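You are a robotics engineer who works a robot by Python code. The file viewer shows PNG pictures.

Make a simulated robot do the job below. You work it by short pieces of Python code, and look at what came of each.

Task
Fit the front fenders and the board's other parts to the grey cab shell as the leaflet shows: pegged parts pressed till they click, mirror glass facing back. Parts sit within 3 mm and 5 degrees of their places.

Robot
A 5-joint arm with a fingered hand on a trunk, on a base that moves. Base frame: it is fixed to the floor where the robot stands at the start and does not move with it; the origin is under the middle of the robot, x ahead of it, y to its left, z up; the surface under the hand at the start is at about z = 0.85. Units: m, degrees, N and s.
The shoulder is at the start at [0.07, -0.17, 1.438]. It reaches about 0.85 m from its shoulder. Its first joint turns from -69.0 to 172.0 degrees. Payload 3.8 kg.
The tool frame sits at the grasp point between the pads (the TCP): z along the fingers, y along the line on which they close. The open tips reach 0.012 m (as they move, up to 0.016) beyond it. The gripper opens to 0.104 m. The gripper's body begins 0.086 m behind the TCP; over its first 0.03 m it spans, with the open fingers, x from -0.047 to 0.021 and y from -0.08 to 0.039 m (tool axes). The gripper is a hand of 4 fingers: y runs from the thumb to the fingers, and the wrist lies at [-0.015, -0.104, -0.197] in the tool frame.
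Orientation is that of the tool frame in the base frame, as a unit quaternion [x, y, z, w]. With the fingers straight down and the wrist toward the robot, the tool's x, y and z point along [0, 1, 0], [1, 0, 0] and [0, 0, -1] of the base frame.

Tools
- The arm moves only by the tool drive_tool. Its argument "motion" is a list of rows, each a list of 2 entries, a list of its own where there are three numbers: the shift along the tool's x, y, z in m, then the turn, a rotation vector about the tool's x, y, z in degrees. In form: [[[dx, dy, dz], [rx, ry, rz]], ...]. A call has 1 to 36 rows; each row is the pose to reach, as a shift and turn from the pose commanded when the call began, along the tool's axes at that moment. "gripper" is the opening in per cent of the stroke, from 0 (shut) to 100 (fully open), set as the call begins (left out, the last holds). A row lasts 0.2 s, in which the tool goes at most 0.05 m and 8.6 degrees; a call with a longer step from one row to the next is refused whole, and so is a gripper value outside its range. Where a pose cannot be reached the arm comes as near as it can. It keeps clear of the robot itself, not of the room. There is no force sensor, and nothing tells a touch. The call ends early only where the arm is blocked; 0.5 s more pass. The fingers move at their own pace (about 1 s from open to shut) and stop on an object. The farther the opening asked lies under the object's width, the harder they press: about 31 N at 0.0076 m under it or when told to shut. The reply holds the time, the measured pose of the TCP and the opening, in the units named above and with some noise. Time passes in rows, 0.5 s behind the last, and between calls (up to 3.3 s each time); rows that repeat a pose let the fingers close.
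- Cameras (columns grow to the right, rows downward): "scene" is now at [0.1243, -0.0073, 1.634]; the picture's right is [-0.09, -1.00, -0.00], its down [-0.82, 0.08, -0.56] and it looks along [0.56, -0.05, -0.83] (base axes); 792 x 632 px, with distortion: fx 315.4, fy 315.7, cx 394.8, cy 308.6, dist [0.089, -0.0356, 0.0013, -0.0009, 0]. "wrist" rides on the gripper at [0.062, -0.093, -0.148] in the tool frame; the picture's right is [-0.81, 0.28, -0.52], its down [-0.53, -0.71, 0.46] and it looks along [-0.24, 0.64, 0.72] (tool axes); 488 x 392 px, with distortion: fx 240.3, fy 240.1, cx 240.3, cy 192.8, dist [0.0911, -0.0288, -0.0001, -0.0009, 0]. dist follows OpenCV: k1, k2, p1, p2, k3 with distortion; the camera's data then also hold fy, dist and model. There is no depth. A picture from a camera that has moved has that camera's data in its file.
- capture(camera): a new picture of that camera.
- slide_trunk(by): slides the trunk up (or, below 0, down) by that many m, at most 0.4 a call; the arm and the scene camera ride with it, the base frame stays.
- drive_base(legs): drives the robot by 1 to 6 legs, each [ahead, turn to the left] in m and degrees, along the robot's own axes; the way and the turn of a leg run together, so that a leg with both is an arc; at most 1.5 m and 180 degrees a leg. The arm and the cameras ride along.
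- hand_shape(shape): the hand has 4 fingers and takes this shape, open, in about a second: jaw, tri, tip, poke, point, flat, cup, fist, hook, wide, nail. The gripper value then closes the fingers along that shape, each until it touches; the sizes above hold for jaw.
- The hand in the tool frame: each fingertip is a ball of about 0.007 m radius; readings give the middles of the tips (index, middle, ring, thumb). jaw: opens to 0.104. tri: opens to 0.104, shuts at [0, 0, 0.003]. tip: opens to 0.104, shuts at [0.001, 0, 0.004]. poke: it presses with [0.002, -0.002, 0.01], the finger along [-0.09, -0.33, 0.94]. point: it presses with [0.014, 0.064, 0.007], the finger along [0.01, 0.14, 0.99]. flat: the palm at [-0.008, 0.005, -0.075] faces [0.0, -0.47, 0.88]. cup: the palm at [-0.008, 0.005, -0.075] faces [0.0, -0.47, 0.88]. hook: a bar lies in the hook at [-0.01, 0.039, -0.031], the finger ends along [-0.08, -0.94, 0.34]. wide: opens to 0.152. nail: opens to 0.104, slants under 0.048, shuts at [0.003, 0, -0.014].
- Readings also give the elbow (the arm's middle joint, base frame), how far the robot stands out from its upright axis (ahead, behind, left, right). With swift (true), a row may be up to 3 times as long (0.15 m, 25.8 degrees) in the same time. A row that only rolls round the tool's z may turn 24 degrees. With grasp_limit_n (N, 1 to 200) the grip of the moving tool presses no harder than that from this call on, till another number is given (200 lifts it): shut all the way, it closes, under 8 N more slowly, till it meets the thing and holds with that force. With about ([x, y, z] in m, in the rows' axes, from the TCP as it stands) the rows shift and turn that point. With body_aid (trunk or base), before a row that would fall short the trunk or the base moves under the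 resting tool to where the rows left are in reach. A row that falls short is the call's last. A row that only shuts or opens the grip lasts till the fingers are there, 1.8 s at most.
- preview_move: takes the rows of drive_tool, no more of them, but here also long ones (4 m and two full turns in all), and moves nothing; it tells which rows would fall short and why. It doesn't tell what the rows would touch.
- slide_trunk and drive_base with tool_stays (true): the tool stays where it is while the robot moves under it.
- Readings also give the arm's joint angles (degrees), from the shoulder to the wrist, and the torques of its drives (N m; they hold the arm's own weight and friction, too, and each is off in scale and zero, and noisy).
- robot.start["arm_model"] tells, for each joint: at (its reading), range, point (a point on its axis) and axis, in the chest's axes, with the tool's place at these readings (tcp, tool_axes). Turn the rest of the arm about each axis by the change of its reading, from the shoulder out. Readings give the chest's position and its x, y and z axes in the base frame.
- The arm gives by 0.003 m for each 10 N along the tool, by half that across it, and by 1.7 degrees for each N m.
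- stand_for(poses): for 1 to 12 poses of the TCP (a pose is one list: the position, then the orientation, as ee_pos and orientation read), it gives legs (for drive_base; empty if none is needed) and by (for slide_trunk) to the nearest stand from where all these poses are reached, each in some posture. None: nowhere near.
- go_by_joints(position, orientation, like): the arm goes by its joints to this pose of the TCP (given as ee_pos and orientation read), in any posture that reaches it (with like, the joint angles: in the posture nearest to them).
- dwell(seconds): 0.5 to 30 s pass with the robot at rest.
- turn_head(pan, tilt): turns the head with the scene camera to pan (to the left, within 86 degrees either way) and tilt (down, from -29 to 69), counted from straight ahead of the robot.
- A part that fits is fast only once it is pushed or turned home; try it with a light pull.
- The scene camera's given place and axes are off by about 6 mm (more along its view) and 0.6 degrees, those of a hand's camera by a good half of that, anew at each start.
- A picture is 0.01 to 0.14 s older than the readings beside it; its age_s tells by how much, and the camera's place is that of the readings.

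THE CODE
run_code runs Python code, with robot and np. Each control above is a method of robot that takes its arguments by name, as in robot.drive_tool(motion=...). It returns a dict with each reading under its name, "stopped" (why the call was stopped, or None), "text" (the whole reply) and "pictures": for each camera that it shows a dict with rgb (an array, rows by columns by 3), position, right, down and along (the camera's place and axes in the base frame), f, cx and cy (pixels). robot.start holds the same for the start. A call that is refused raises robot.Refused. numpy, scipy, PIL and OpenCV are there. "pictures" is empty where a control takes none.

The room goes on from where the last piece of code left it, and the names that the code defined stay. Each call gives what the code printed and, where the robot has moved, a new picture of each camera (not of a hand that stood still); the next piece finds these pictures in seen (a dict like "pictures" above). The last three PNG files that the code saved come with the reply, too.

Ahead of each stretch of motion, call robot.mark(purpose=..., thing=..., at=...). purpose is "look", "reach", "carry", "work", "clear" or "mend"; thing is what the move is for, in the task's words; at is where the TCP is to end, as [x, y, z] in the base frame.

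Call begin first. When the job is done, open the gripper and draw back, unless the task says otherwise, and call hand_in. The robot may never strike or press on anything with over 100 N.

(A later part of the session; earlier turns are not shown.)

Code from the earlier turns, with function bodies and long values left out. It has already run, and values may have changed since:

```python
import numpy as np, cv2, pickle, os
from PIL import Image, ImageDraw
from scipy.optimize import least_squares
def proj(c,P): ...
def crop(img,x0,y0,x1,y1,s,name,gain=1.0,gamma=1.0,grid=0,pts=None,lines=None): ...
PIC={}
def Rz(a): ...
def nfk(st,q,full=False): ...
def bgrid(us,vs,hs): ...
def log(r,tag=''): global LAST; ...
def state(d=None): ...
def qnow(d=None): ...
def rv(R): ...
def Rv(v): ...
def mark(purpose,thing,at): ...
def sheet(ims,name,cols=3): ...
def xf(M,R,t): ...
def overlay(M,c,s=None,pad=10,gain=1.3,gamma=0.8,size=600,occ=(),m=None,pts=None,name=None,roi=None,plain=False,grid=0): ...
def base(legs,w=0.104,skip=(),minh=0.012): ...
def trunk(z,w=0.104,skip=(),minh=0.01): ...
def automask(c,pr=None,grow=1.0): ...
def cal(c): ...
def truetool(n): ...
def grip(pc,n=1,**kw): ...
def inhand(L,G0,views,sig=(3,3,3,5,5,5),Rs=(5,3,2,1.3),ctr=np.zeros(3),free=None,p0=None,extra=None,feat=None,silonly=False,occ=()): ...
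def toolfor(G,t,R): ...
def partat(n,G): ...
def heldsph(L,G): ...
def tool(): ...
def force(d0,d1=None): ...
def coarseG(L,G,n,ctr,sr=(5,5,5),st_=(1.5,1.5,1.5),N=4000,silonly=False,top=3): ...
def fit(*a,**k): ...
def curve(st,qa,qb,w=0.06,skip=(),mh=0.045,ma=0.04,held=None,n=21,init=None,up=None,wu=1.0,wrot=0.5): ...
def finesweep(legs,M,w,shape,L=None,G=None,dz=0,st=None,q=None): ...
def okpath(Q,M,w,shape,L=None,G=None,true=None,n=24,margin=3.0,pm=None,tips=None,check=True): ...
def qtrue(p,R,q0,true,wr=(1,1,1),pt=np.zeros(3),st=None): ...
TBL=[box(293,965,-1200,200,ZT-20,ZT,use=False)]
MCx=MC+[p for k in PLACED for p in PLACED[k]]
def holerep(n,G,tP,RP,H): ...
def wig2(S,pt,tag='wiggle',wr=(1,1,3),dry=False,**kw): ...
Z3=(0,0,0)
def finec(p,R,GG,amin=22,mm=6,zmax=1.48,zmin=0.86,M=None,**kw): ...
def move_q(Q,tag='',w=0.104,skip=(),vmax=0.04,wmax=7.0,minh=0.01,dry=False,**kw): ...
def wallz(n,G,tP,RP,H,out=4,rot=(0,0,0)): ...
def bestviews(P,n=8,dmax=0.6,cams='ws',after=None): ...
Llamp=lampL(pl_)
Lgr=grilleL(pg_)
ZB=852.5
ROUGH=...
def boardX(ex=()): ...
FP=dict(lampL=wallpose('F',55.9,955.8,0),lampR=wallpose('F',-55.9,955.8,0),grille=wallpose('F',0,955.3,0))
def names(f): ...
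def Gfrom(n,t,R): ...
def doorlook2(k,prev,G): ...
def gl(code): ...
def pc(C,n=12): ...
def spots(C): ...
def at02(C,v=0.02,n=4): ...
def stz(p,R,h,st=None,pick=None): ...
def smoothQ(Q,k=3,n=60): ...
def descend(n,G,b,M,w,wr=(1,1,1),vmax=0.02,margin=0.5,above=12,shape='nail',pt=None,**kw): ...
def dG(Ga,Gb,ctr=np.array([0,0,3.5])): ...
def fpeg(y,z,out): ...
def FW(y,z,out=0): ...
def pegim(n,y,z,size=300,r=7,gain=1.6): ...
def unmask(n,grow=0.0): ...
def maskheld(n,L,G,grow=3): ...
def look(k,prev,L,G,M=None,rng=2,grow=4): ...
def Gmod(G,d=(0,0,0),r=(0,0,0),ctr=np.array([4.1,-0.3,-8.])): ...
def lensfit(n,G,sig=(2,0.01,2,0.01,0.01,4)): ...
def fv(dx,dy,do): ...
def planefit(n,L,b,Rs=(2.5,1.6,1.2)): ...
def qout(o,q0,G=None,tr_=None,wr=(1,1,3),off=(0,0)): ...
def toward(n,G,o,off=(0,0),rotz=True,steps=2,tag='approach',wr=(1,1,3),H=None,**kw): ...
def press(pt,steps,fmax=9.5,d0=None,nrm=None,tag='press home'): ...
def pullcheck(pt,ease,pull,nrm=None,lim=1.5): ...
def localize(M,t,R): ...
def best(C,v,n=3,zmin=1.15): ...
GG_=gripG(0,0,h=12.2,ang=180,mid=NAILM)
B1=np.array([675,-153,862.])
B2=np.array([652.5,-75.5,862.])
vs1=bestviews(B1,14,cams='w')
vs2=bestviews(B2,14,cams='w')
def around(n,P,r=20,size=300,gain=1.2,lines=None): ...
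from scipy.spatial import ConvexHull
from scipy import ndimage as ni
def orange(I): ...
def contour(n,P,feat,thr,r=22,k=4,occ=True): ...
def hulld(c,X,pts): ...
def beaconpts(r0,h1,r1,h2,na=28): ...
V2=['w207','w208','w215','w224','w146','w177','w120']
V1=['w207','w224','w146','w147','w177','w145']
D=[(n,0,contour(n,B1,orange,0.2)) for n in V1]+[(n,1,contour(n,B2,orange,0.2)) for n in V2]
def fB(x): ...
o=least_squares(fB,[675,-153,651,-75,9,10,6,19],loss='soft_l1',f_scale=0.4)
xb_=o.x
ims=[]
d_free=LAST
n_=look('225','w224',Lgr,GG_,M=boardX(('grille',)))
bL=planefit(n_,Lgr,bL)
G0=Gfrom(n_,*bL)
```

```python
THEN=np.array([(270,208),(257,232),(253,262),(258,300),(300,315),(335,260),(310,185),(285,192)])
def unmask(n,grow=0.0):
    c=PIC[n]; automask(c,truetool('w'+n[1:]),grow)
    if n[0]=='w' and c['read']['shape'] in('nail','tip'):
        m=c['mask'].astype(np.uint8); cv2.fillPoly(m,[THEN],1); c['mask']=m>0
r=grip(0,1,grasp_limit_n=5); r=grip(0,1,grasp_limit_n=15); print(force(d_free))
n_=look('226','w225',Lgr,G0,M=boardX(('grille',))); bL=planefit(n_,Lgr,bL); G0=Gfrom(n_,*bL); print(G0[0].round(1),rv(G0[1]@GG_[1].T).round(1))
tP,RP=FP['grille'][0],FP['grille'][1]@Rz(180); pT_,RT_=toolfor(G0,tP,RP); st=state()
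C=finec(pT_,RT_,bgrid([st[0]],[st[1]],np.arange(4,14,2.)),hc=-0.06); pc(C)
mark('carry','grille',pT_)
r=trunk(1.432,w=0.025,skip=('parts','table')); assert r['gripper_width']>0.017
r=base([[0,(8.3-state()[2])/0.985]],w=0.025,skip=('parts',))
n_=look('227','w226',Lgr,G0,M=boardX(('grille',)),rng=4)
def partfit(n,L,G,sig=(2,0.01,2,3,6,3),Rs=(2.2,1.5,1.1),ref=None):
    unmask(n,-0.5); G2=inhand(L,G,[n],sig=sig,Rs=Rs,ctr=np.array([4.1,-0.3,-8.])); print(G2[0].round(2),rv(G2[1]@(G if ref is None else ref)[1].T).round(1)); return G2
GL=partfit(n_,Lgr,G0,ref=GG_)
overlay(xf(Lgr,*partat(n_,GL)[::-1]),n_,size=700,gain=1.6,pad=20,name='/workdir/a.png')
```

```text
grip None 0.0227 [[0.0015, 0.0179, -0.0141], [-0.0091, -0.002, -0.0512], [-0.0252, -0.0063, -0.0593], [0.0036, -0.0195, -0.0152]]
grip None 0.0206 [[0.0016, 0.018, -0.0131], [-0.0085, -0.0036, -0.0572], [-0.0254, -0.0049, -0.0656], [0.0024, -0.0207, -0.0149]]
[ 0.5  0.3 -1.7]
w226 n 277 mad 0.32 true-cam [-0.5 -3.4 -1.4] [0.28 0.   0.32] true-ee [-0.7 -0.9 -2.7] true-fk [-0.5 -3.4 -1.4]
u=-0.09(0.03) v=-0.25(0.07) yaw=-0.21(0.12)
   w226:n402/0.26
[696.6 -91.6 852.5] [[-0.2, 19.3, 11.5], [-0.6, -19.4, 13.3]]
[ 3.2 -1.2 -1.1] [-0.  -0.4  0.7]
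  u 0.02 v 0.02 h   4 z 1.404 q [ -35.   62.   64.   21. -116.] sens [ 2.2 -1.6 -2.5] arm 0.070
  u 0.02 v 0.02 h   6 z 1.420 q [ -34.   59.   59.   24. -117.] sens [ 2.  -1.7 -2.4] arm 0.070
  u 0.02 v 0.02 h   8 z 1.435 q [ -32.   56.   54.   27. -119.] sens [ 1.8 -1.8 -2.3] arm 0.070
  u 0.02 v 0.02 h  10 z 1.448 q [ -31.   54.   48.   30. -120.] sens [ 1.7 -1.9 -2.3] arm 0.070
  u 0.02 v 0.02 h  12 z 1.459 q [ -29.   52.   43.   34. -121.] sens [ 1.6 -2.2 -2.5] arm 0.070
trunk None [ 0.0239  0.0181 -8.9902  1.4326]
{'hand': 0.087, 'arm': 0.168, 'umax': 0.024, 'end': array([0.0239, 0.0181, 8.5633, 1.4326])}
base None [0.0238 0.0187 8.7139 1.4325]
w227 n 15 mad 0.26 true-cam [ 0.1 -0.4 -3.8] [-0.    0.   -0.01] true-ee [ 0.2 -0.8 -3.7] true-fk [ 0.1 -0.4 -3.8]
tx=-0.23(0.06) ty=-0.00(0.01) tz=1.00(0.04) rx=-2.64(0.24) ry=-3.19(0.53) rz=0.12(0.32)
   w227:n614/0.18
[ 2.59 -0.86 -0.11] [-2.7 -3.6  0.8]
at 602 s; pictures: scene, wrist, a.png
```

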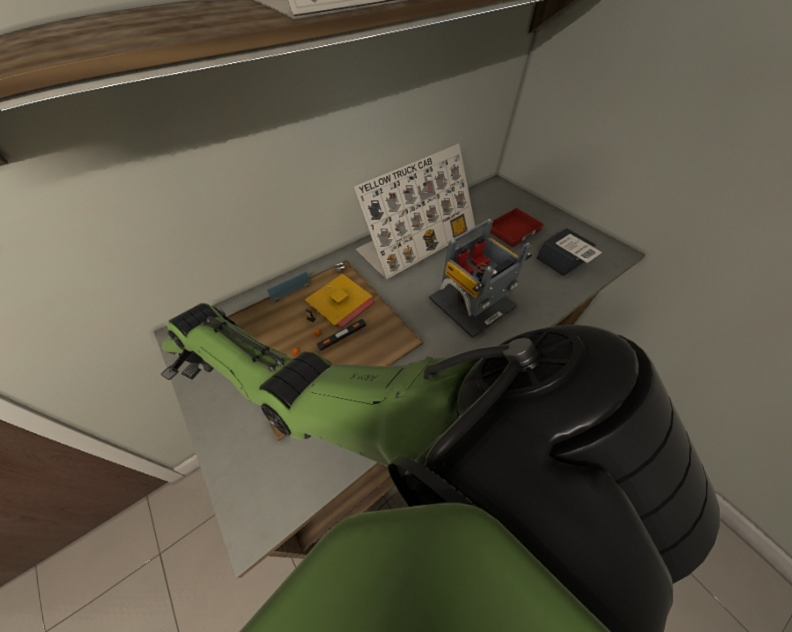

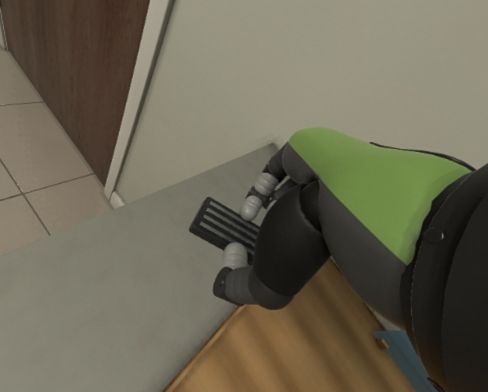

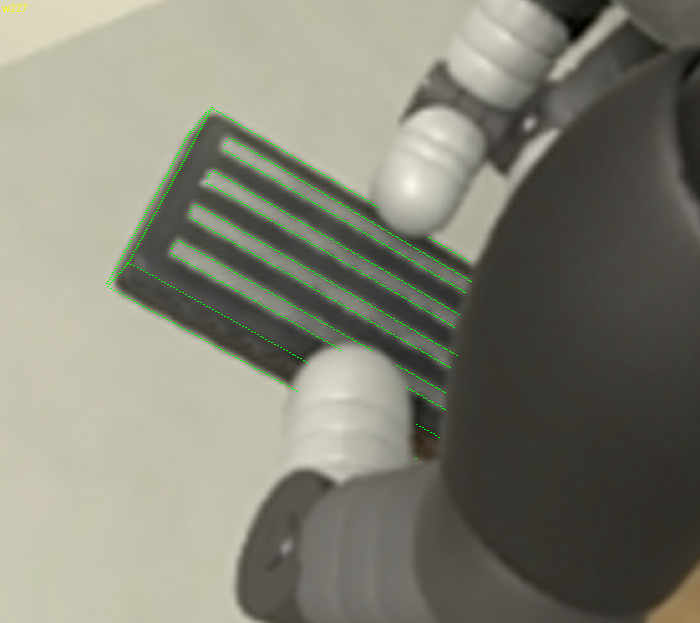

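```python
GL=Gmod(GL,(-0.1,0.25,0.3)); st=state(); p0,R0=tool(); tr=(p0+np.array([0,0.003,-0.0045]),R0)
qT=np.array([-32,56,54,27,-119.]); qa=qout(70,qT); qb=qout(25,qa); print(qb,qtrue.err)
Q=smoothQ(curve(st,qnow(),qa,w=0.025,mh=0.04,held=heldsph(Lgr,GL))+[qb],1.2); P=np.array([nfk(st,q)[0] for q in Q]); print((P[::6]*1000).round(0))
okpath(Q,MCx+TBL+boardX(('grille',)),21,'nail',Lgr,GL,true=tr,margin=10)
r=move_q(Q,'grille to wall',w=0.022,skip=('cab',)); assert not r['stopped']
n_=look('228','w214',Lgr,GL,rng=4); Hg=np.array([[-22.3,0],[22.3,0]])
Gc=partfit(n_,Lgr,GL,ref=GG_); holerep(n_,Gc,tP,RP,Hg)
sheet([overlay(MCx,n_,size=800,gain=1.5,roi=(60,60,380,380)),overlay(xf(Lgr,*partat(n_,Gc)[::-1]),n_,size=800,gain=1.8,pad=25)],'/workdir/a.png',2)
```

```text
[ -33.1281   56.1152   45.1843   41.4995 -122.6469] [-0.5144 -9.9676  0.6055]
[[ 709.  111.  955.]
 [ 746.   54. 1000.]
 [ 751.  -62. 1028.]
 [ 717. -178. 1047.]
 [ 658. -250. 1056.]
 [ 583. -285. 1046.]
 [ 496. -317. 1019.]
 [ 409. -372.  989.]
 [ 357. -465.  964.]
 [ 352. -580.  958.]]
room {'part': (11.4, 1.0)} qm 11.5
[29, 3] rows {'hand': 0.036, 'at': 0.01, 'arm': 0.07, 'self': 0.039, 'qm': 11.5} every row is in reach
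t 609.0 stop None | st [0.0235 0.0179 8.7088 1.4325] q [ -33.2   56.1   45.3   41.4 -122.6] 
  tcp [ 0.3951 -0.5919  0.9581] y [ 0.0356 -0.0057 -0.9993] z [0.9944 0.0997 0.0349] w 0.0193 nail
w228 n 1885 mad 0.43 true-cam [-2.5  5.9 -3.7] [-0.12 -0.06 -0.42] true-ee [-2.8  4.6 -3.1] true-fk [-2.5  5.9 -3.7]
tx=-0.66(0.08) ty=0.00(0.01) tz=0.20(0.07) rx=2.05(0.51) ry=3.64(0.88) rz=-2.42(0.58)
   w228:n421/0.83
[ 2.33 -0.85  0.46] [-0.7  0.1 -1.6]
w228 holes off their pegs (x,y,out): [[2.7, -1.5, 25.6], [2.5, 0.2, 30.1]] deg [-1.4 -5.8  2.1]
at 609 s; pictures: scene, wrist, a.png
```

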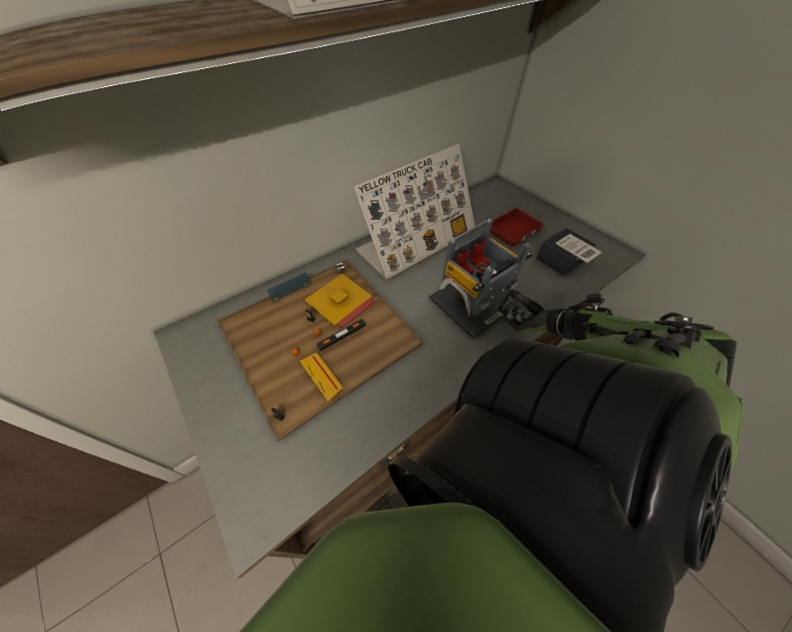

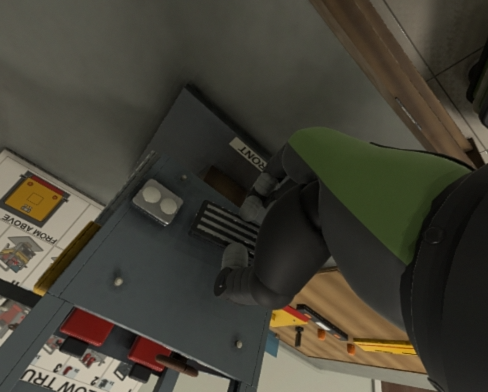

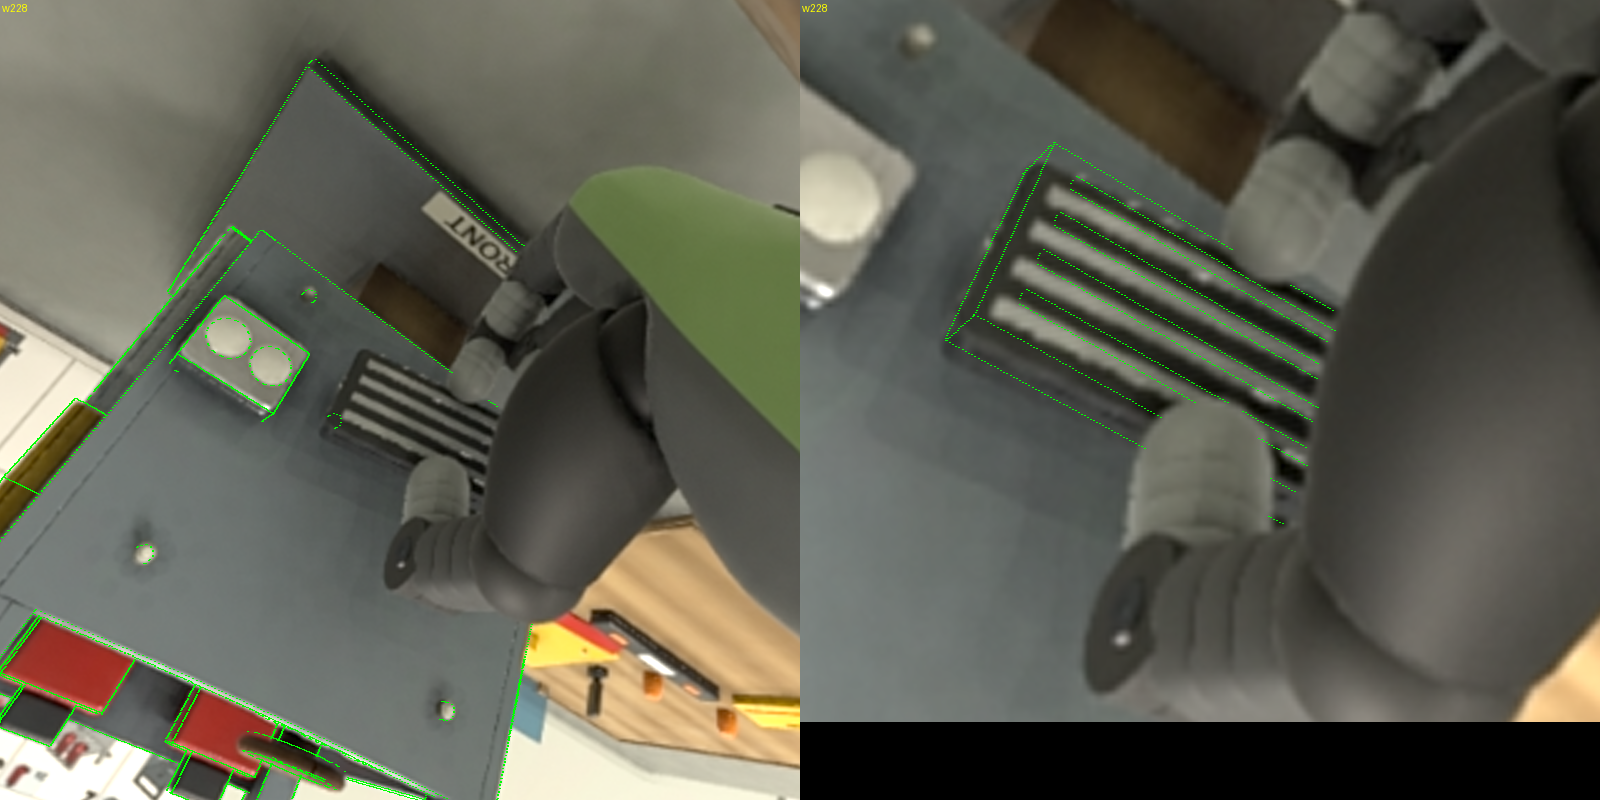

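```python
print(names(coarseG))
unmask(n_,-0.5); res_=[]
for ry in (-16,-12,-8,-4):
    G_=Gmod(GL,(0,0,0.5),(0,ry,0)); G2=inhand(Lgr,G_,[n_],sig=(2,0.01,2,3,6,3),Rs=(2.2,1.5,1.1),ctr=np.array([4.1,-0.3,-8.])); print('  ',ry,G2[0].round(2),rv(G2[1]@GG_[1].T).round(1)); res_.append(G2)
```

```text
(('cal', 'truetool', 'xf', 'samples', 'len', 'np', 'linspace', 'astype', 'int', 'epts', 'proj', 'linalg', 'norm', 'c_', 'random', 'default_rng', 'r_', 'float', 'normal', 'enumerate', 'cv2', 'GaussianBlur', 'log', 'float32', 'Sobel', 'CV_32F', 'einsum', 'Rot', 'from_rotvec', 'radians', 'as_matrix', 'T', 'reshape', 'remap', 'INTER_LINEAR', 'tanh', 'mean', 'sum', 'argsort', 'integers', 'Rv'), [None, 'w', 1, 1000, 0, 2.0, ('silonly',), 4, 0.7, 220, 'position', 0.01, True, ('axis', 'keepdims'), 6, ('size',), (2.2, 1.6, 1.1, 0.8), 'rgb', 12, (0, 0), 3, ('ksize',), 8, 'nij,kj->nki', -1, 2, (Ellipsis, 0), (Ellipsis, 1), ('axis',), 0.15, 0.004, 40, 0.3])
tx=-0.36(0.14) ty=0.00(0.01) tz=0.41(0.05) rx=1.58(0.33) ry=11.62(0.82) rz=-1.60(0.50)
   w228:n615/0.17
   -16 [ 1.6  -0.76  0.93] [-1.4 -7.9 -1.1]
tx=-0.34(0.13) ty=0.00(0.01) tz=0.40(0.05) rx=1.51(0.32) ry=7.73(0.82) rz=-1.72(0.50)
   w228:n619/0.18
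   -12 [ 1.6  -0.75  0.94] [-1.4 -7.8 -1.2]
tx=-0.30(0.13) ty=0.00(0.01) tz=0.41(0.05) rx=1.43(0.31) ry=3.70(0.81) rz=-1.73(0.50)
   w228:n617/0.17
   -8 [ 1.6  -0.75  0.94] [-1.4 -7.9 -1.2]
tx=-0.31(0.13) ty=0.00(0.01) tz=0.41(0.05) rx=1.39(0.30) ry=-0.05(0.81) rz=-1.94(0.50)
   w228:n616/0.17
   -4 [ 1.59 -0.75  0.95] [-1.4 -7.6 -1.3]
at 609 s; pictures: none, as the robot has not moved
```

```python
GL=res_[2]; holerep(n_,GL,tP,RP,Hg); z_=wallz(n_,GL,tP,RP,Hg,out=4); print(z_)
tr=truetool(n_)
for o_ in (25,12,4,0):
    q=qout(o_,qnow()); print(o_,q.round(1),qtrue.err.round(1))
```

```text
w228 holes off their pegs (x,y,out): [[4.0, -1.3, 22.1], [2.7, 0.2, 32.7]] deg [ -0.6 -13.7   1.9]
left now [ 3.1 -7.2 -0.7] trunk for square 1.4700 (now 1.4325) [ -26.    50.6   46.9   26.5 -119.6]
1.4700122926394283
25 [ -35.9   58.1   49.3   36.8 -116.8] [ -2.6 -11.    0.7]
12 [ -35.7   58.7   52.3   31.8 -114.8] [-3.3 -8.7  0.5]
4 [ -35.3   58.9   53.8   28.8 -113.8] [-3.4 -7.1  0.4]
0 [ -34.9   58.9   54.4   27.5 -113.4] [-3.3 -6.3  0.4]
at 609 s; pictures: none, as the robot has not moved
```

```python
assert finesweep([],MCx,21,'nail',Lgr,GL,dz=0.0375)>6
p0,R0=tool(); dtrue=(tr[0]-p0,tr[1]@R0.T)
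r=trunk(1.470,w=0.022,skip=('cab',))
def truenow(): p,R=tool(); return p+dtrue[0],dtrue[1]@R
tr=truenow(); qa=qout(22,qnow()); qb=qout(9,qa); print(qtrue.err)
Q=smoothQ([qa,qb],4); okpath(Q,MCx+TBL,21,'nail',Lgr,GL,true=tr,margin=1.5)
r=move_q(Q,'grille near',w=0.022,skip=('cab',),vmax=0.02); assert not r['stopped']
n_=look('229','w228',Lgr,GL); Gc=partfit(n_,Lgr,GL,ref=GG_); holerep(n_,Gc,tP,RP,Hg); d_free=LAST
sheet([overlay(MCx,n_,size=800,gain=1.5,roi=(60,60,380,380)),overlay(xf(Lgr,*partat(n_,Gc)[::-1]),n_,size=800,gain=1.8,pad=25)],'/workdir/a.png',2)
```

```text
fine sweep {'hand': 29.8, 'part': 7.9}
trunk None [0.0225 0.0183 8.7088 1.4704]
[-0.2176 -0.3894  0.0255]
room {'index': (16.8, 1.0), 'middle': (24.1, 1.0), 'ring': (21.6, 1.0), 'thumb': (16.0, 1.0), 'part': (6.7, 1.0)} qm 32.7
[5] rows {'hand': 0.062, 'at': 0.93, 'arm': 0.07, 'self': 0.232, 'qm': 32.7} every row is in reach
t 611.5 stop None | st [0.0225 0.0187 8.7088 1.4704] q [ -26.4   50.6   46.5   27.3 -119.7] 
  tcp [ 0.4152 -0.5958  0.9571] y [ 0.0232  0.0215 -0.9995] z [ 0.9912 -0.1308  0.0202] w 0.019 nail
w229 n 1729 mad 0.51 true-cam [ 0.1  5.8 -4.4] [-0.1  -0.04 -0.47] true-ee [-1.9  5.1 -3.6] true-fk [ 0.1  5.8 -4.4]
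tx=0.84(0.25) ty=-0.00(0.01) tz=0.77(0.06) rx=-1.62(0.42) ry=1.02(1.37) rz=-0.48(0.81)
   w229:n546/0.19
[ 2.6  -0.48  1.76] [-3.1 -6.9 -1.5]
w229 holes off their pegs (x,y,out): [[-1.2, 1.2, 6.4], [-1.2, 1.4, 5.9]] deg [1.8 0.6 0.2]
at 611 s; pictures: scene, wrist, a.png
```

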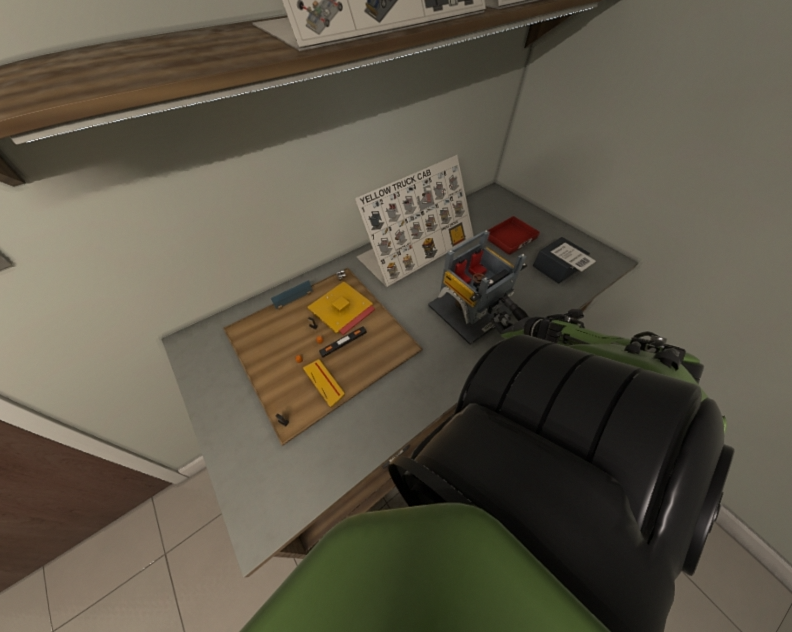

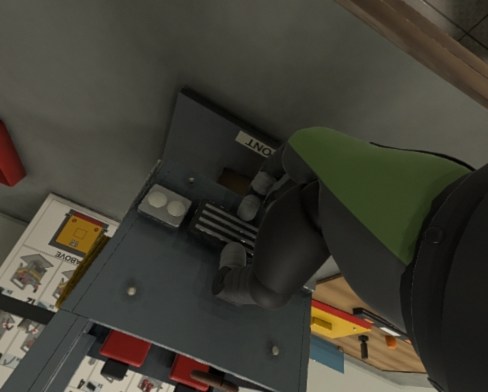

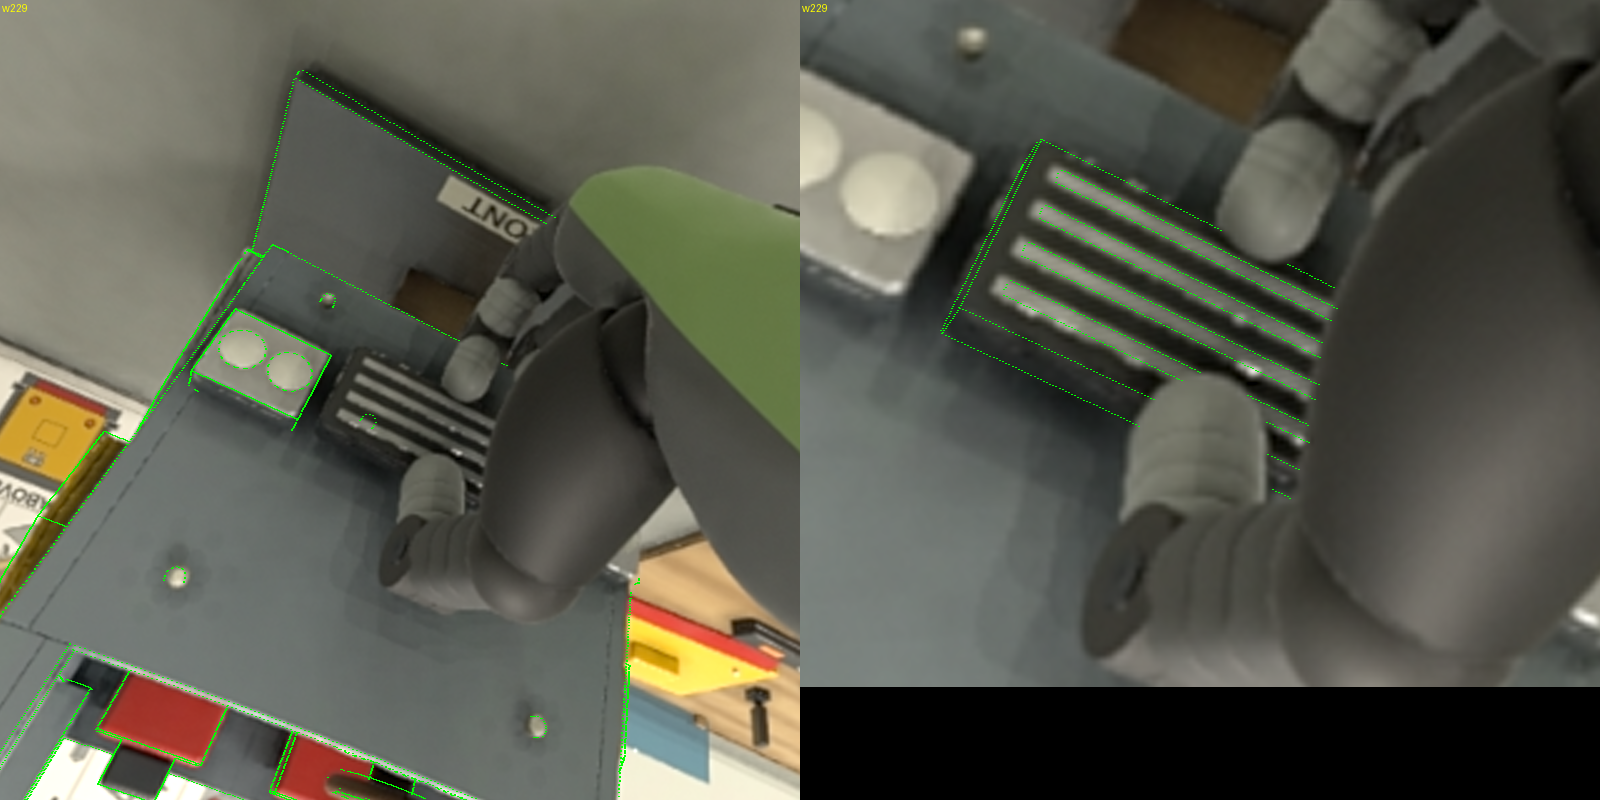

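```python
GL=Gc; ptl=GL[0]/1000; mark('work','grille',pT_)
cor=RP@np.array([1.2,-1.1,0]); nrm=RP[:,2]
r=wig2([(cor+nrm*0.3,Z3),(cor-nrm*2,Z3),(cor-nrm*4.2,Z3)],ptl,tag='insert'); assert not r['stopped']; print(force(d_free))
n_=look('230','w229',Lgr,GL); Gc=partfit(n_,Lgr,GL,ref=GG_); holerep(n_,Gc,tP,RP,Hg)
sheet([overlay(xf(Lgr,*partat(n_,Gc)[::-1]),n_,size=700,gain=1.8,pad=25)],'/workdir/a.png',2)
```

```text
planned turn [-0.02 -0.1  -0.18] shift [4.2 1.2 1.1]
insert went [ 3.9  0.3 -0.2] [-0.04  0.03 -0.05] w 0.019 None
[ 1.9  0.1 -1.5]
w230 n 1983 mad 0.50 true-cam [-0.5  6.1 -1.9] [-0.06 -0.02 -0.47] true-ee [-1.9  5.5 -2.1] true-fk [-0.5  6.1 -1.9]
tx=0.76(0.13) ty=0.00(0.01) tz=0.11(0.05) rx=-0.44(0.38) ry=0.73(0.91) rz=-0.17(0.55)
   w230:n577/0.22
[ 3.48 -0.4   1.89] [-3.6 -6.1 -1.6]
w230 holes off their pegs (x,y,out): [[-1.5, -1.0, 3.3], [-1.5, -0.8, 2.2]] deg [2.3 1.4 0.3]
at 612 s; pictures: scene, wrist, a.png
```

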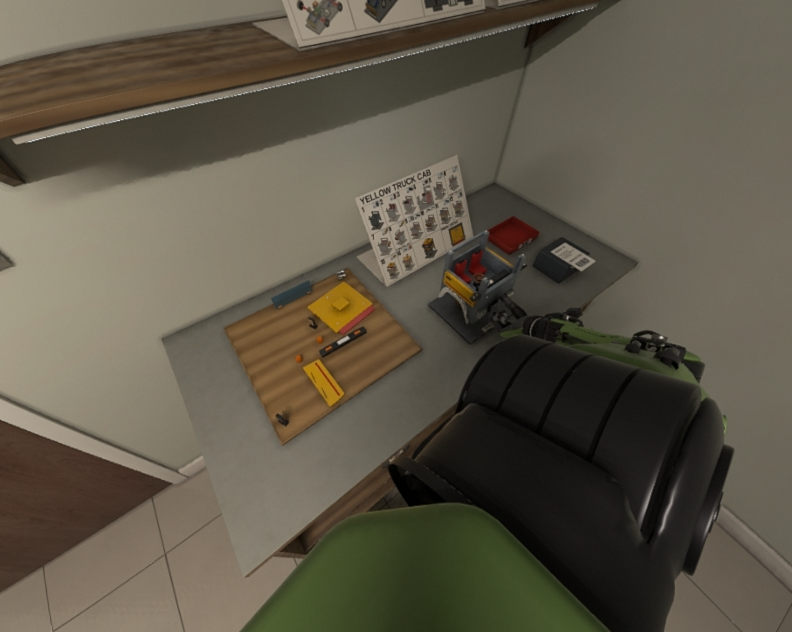

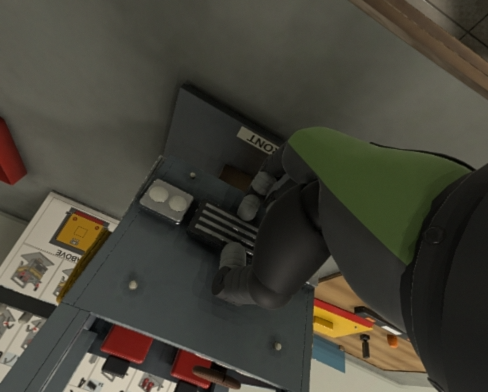

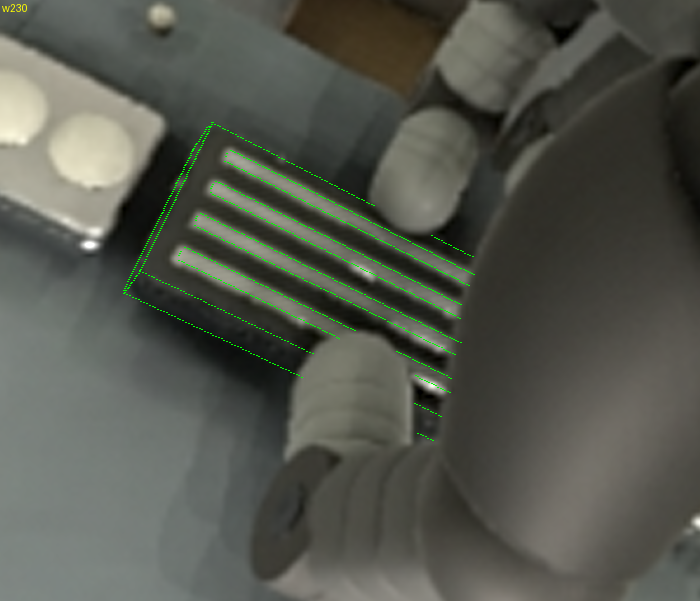

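```python
tot,fn=press(ptl,[4.0])
n_=look('231','w230',Lgr,Gc); Gc=partfit(n_,Lgr,Gc,ref=GG_); holerep(n_,Gc,tP,RP,Hg)
sheet([overlay(xf(Lgr,*partat(n_,Gc)[::-1]),n_,size=700,gain=1.8,pad=25),overlay(MCx,n_,size=800,gain=1.7,roi=(100,130,330,380))],'/workdir/a.png',2)
```

```text
planned turn [-0.06 -0.29 -0.51] shift [ 4. -0.  0.]
press home went [ 0.8  2.2 -1. ] [ 0.03 -0.5  -0.61] w 0.0194 None
  force [ 7.5 -0.6 -3.5] along 7.5
w231 n 1773 mad 0.50 true-cam [-0.7  4.2 -1.9] [-0.06 -0.03 -0.4 ] true-ee [-1.1  4.6 -2.9] true-fk [-0.7  4.2 -1.9]
tx=0.20(0.14) ty=-0.00(0.01) tz=0.49(0.05) rx=-3.09(0.43) ry=-2.32(0.96) rz=0.89(0.55)
   w231:n583/0.22
[3.27 0.12 2.34] [-6.6 -8.5 -0.7]
w231 holes off their pegs (x,y,out): [[-1.1, 0.9, 1.5], [-1.1, 0.2, 1.8]] deg [ 4.7 -0.5 -0.9]
at 613 s; pictures: scene, wrist, a.png
```

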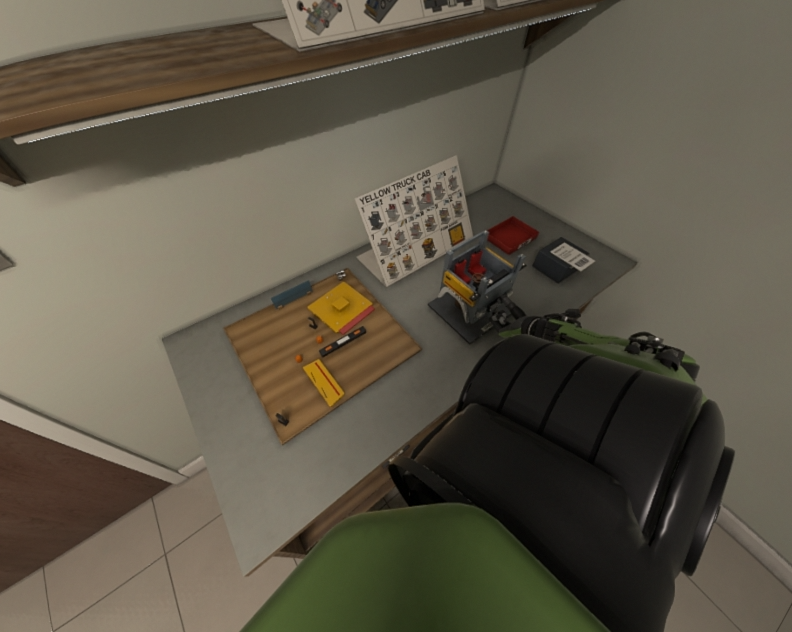

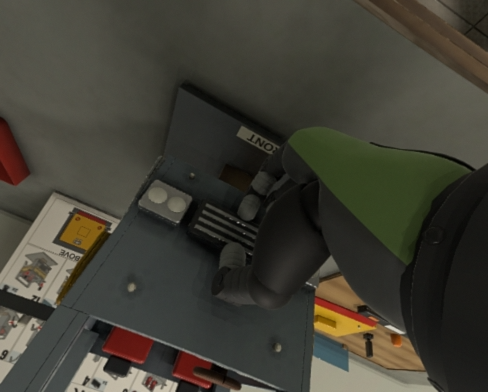

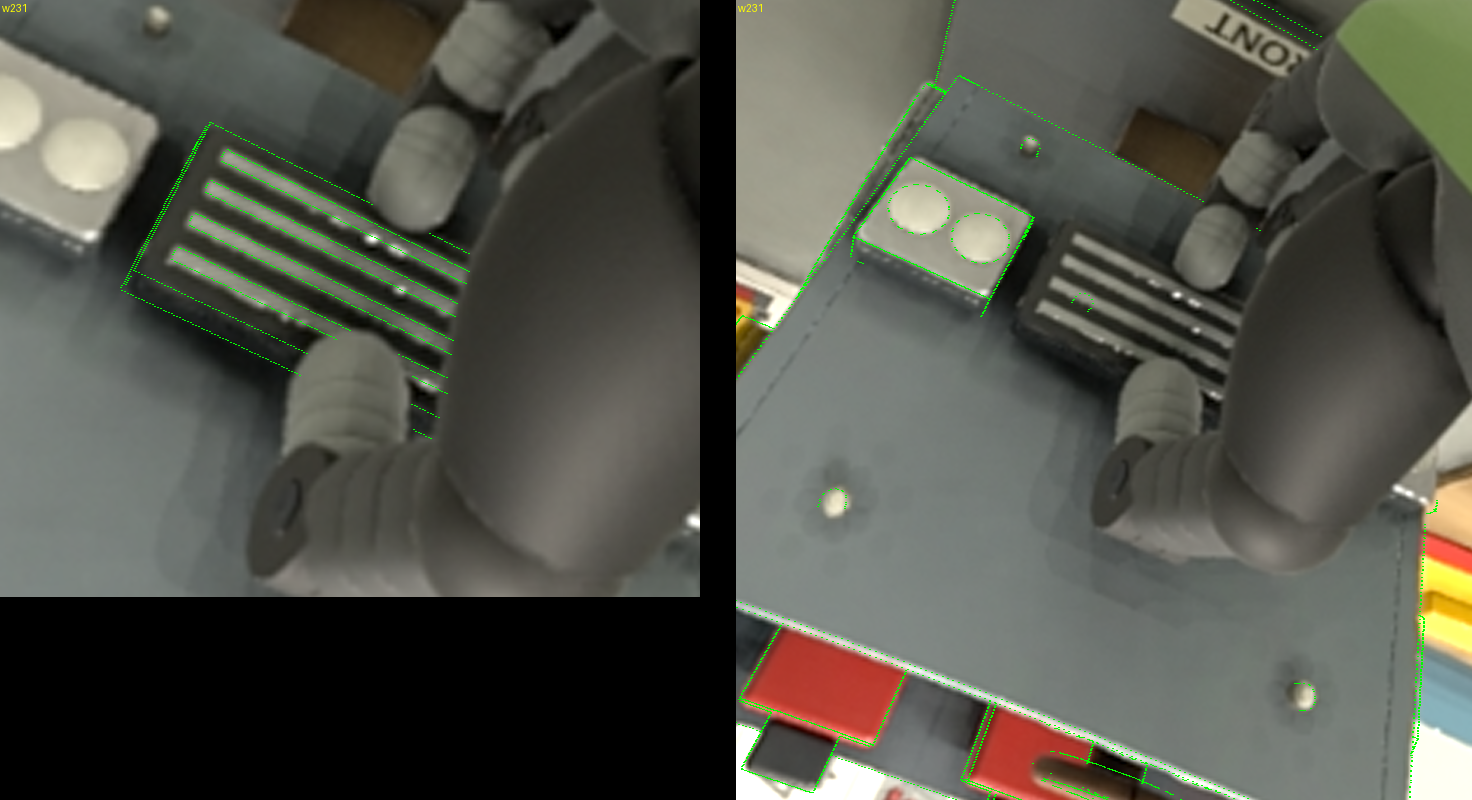

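```python
def wallfit(n,L,tP,RP,out,x0=(0,0,0),free=None,Rs=(2.0,1.4,1.1),quiet=False):
    p0=dict(x=x0[0],y=x0[1],rz=x0[2],o=out,rx=0.,ry=0.); sg=dict(x=3,y=3,rz=3); sg.update(free or {})
    p=fit(lambda p:xf(L,RP@Rv([p['rx'],p['ry'],p['rz']]),tP+RP@np.array([p['x'],p['y'],p['o']])),p0,sg,[n],Rs=Rs,step=1.0,verbose=not quiet); return p
for n in ('w229','w230','w231'):
    p_,R_=truetool(n); print(n,'tool',((p_*1000-tP)@RP).round(1))
n='w231'; unmask(n,-0.5)
for o_,x0 in ((0,(-0.5,1.5,0)),(1.7,(-1.1,0.5,0)),(3.5,(-1.8,-0.8,0)),(5.1,(-2.4,-1.8,0))):
    print('out',o_); wallfit(n,Lgr,tP,RP,o_,x0)
print('free'); wallfit(n,Lgr,tP,RP,3,(-1.6,-0.5,0),free=dict(o=4,ry=3,rx=1.0))
print('lamp R'); wallfit(n,Llamp,FP['lampR'][0],RP,0)
sheet([pegim(n,y,z) for y,z in [(-49.9,921.8),(47.6,1011.3),(-48.6,1011.3)]],'/workdir/a.png',3)
```

```text
w229 tool [1.7 1.8 7.5]
w230 tool [ 2.2 -0.5  4.2]
w231 tool [2.5 0.4 3.5]
out 0
x=-1.08(0.11) y=0.67(0.03) rz=-0.80(0.12)
   w231:n565/0.46
out 1.7
x=-1.13(0.11) y=-0.30(0.03) rz=-0.71(0.12)
   w231:n572/0.41
out 3.5
x=-1.21(0.11) y=-1.34(0.03) rz=-0.71(0.11)
   w231:n568/0.35
out 5.1
x=-1.27(0.11) y=-2.27(0.03) rz=-0.70(0.10)
   w231:n576/0.28
free
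x=-1.25(0.13) y=-2.94(0.87) rz=-1.21(0.54) o=6.58(1.25) ry=-0.94(0.94) rx=1.03(0.82)
   w231:n587/0.22
lamp R
x=-0.07(0.06) y=0.67(0.06) rz=-0.44(0.38)
   w231:n210/0.67
at 613 s; pictures: a.png
```

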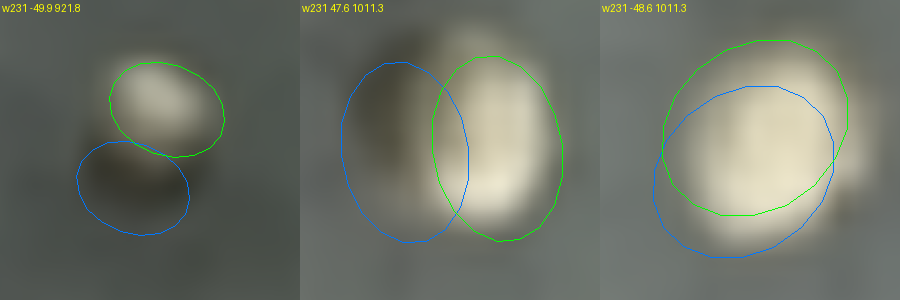

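```python
cor=RP@np.array([0.9,2.1,0]); rz=RP@np.array([0,0,0.6])
r=wig2([(nrm*4.8,Z3),(nrm*5+cor,rz),(nrm*5+cor,rz),(nrm*2.5+cor,rz),(nrm*0.8+cor,rz)],ptl,tag='correct+insert'); assert not r['stopped']; print(force(d_free))
n_=look('232','w231',Lgr,Gc); p_,R_=truetool(n_); print('tool',((p_*1000-tP)@RP).round(1))
p=wallfit(n_,Lgr,tP,RP,2,(0,0,0),free=dict(o=4,ry=3,rx=1.0),Rs=(2.5,1.6,1.1))
overlay(fit.Ms[0],n_,size=700,gain=1.8,pad=25,name='/workdir/a.png')
```

```text
planned turn [-0.58  0.1   0.18] shift [-0.8  0.9 -2.1]
correct+insert went [ 2.6 -0.3  0.3] [-0.59  0.03  0.36] w 0.0188 None
[ 2.2  0.7 -2.3]
w232 n 1757 mad 0.55 true-cam [-0.9  4.7 -3.1] [-0.08  0.03 -0.24] true-ee [-1.9  5.5 -3.2] true-fk [-0.9  4.7 -3.1]
tool [2.7 1.4 1.2]
x=-0.72(0.11) y=0.84(0.60) rz=-0.45(0.46) o=0.25(0.87) ry=0.54(0.75) rx=-0.37(0.55)
   w232:n581/0.23
at 615 s; pictures: scene, wrist, a.png
```

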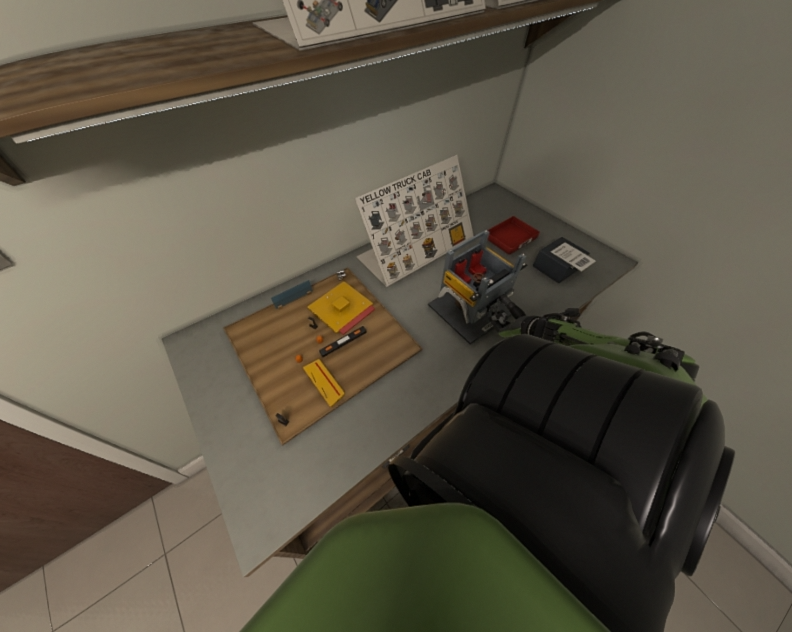

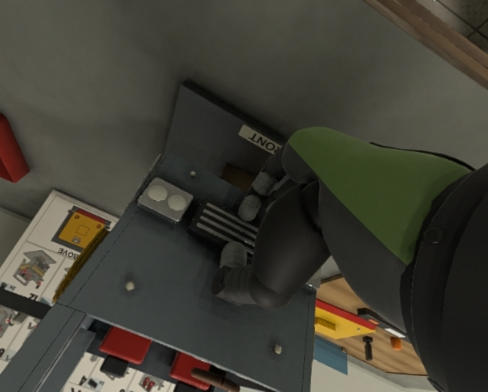

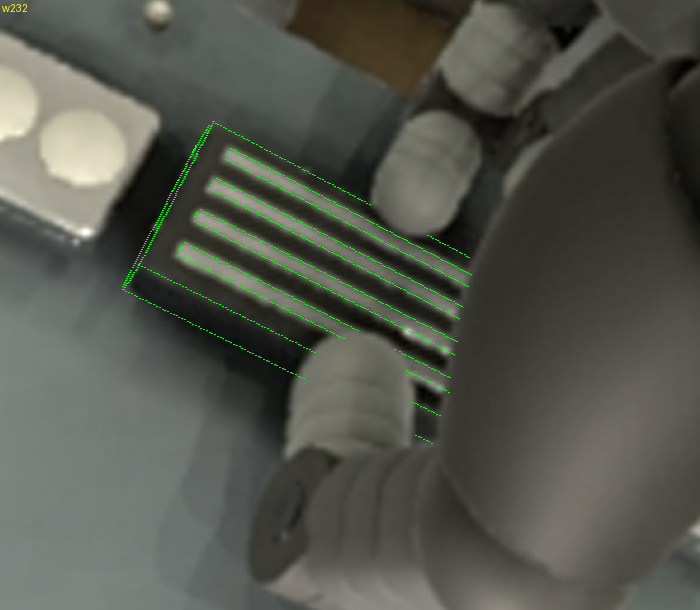

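```python
tot,fn=press(ptl,[6.0,2.5,2.5])
n_=look('233','w232',Lgr,Gc); p_,R_=truetool(n_); print('tool',((p_*1000-tP)@RP).round(1))
p=wallfit(n_,Lgr,tP,RP,0,(-0.5,0.5,0),free=dict(o=4,ry=3,rx=1.0),Rs=(2.5,1.6,1.1))
overlay(fit.Ms[0],n_,size=700,gain=1.8,pad=25,name='/workdir/a.png')
```

```text
planned turn [-0.09 -0.43 -0.76] shift [ 6.  -0.1  0. ]
press home went [ 1.3 -0.6 -0.8] [ 0.09 -0.24 -1.1 ] w 0.0198 None
  force [11.2 -2.6 -8.1] along 11.2
w233 n 1773 mad 0.58 true-cam [-0.9  5.  -2.3] [-0.05 -0.08 -0.2 ] true-ee [-2.5  5.3 -3.7] true-fk [-0.9  5.  -2.3]
tool [ 2.4  1.4 -0.2]
x=-0.85(0.18) y=0.39(0.55) rz=-0.06(0.58) o=-0.24(0.81) ry=1.00(0.98) rx=-0.65(0.51)
   w233:n591/0.23
at 615 s; pictures: scene, wrist, a.png
```

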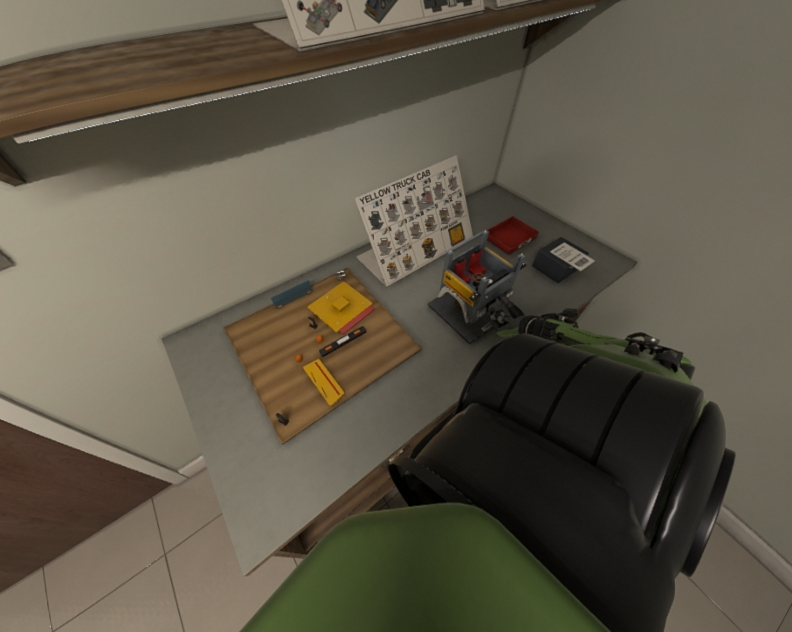

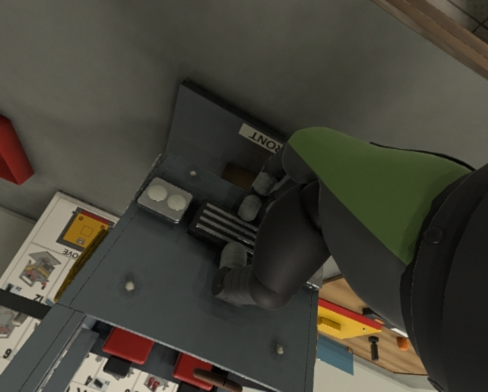

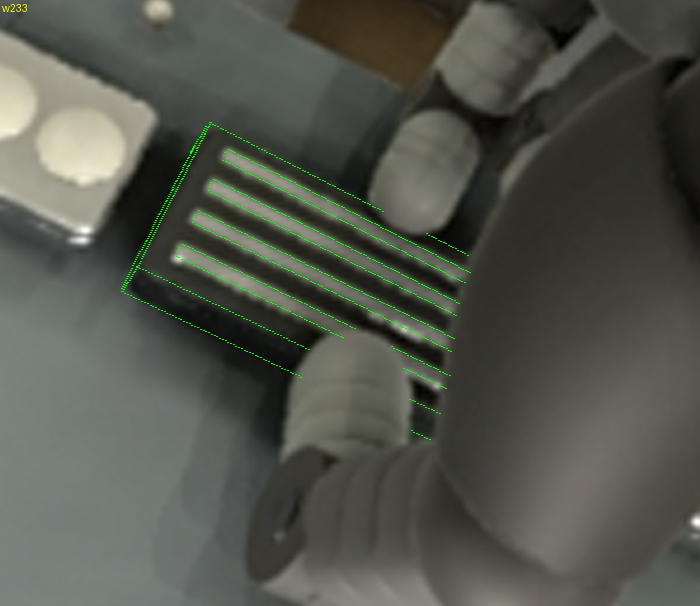

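```python
r=wig2([(np.array([0.5,0.6,2.5]),Z3)],ptl,tag='side load off'); print(force(d_free))
n_=look('234','w233',Lgr,Gc); p_,R_=truetool(n_); print('tool',((p_*1000-tP)@RP).round(1))
p=wallfit(n_,Lgr,tP,RP,0,(-0.5,0.5,0))
r=wig2([(nrm*3,Z3),(nrm*6.5+[0,-0.3,-1.5],Z3)],ptl,tag='ease'); print(force(d_free))
r=grip(0,1,grasp_limit_n=1.5)
r=wig2([(nrm*1.7,Z3),(nrm*3.5,Z3)],ptl,tag='light pull'); print(force(d_free),LAST['fingertips'])
n_=look('235','w234',Lgr,Gc); p_,R_=truetool(n_); print('tool',((p_*1000-tP)@RP).round(1))
p=wallfit(n_,Lgr,tP,RP,0,(-0.5,0.5,0))
overlay(fit.Ms[0],n_,size=700,gain=1.8,pad=25,name='/workdir/a.png')
```

```text
planned turn [0.05 0.24 0.4 ] shift [0.5 0.6 2.5]
side load off went [-0.6  0.7 -0.6] [-0.16  0.17  0.19] w 0.0199 None
[ 9.  -0.8 -2.8]
w234 n 1581 mad 0.56 true-cam [-0.7  3.7 -1.5] [-0.02 -0.04  0.41] true-ee [-3.   4.6 -3.7] true-fk [-0.7  3.7 -1.5]
tool [1.8 1.2 0.2]
x=-0.36(0.13) y=0.53(0.03) rz=-0.41(0.11)
   w234:n584/0.27
planned turn [0.06 0.28 0.54] shift [-6.5 -0.2 -1.5]
ease went [1.1 0.2 2.3] [-0.07  0.14  0.67] w 0.0194 None
[ 1.8  0.6 -1.2]
grip None 0.0194 [[0.0024, 0.0179, -0.0115], [-0.0088, -0.0018, -0.0588], [-0.0247, -0.0039, -0.0661], [0.0037, -0.0201, -0.0142]]
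planned turn [0.05 0.24 0.44] shift [-3.5  0.  -0. ]
light pull went [-2.7 -1.7 -1.6] [0.44 0.54 0.48] w 0.0203 None
[-1.9  0.8 -0.3] [[0.0021, 0.0167, -0.0143], [-0.0089, -0.0046, -0.0517], [-0.0248, -0.0059, -0.06], [0.0037, -0.0201, -0.0142]]
w235 n 1937 mad 0.52 true-cam [-2.4  6.5 -3.1] [-0.03 -0.03 -0.23] true-ee [-2.5  5.9 -2.7] true-fk [-2.4  6.5 -3.1]
tool [2.8 1.4 2.6]
x=-0.30(0.10) y=0.30(0.03) rz=-0.50(0.11)
   w235:n582/0.33
at 618 s; pictures: scene, wrist, a.png
```

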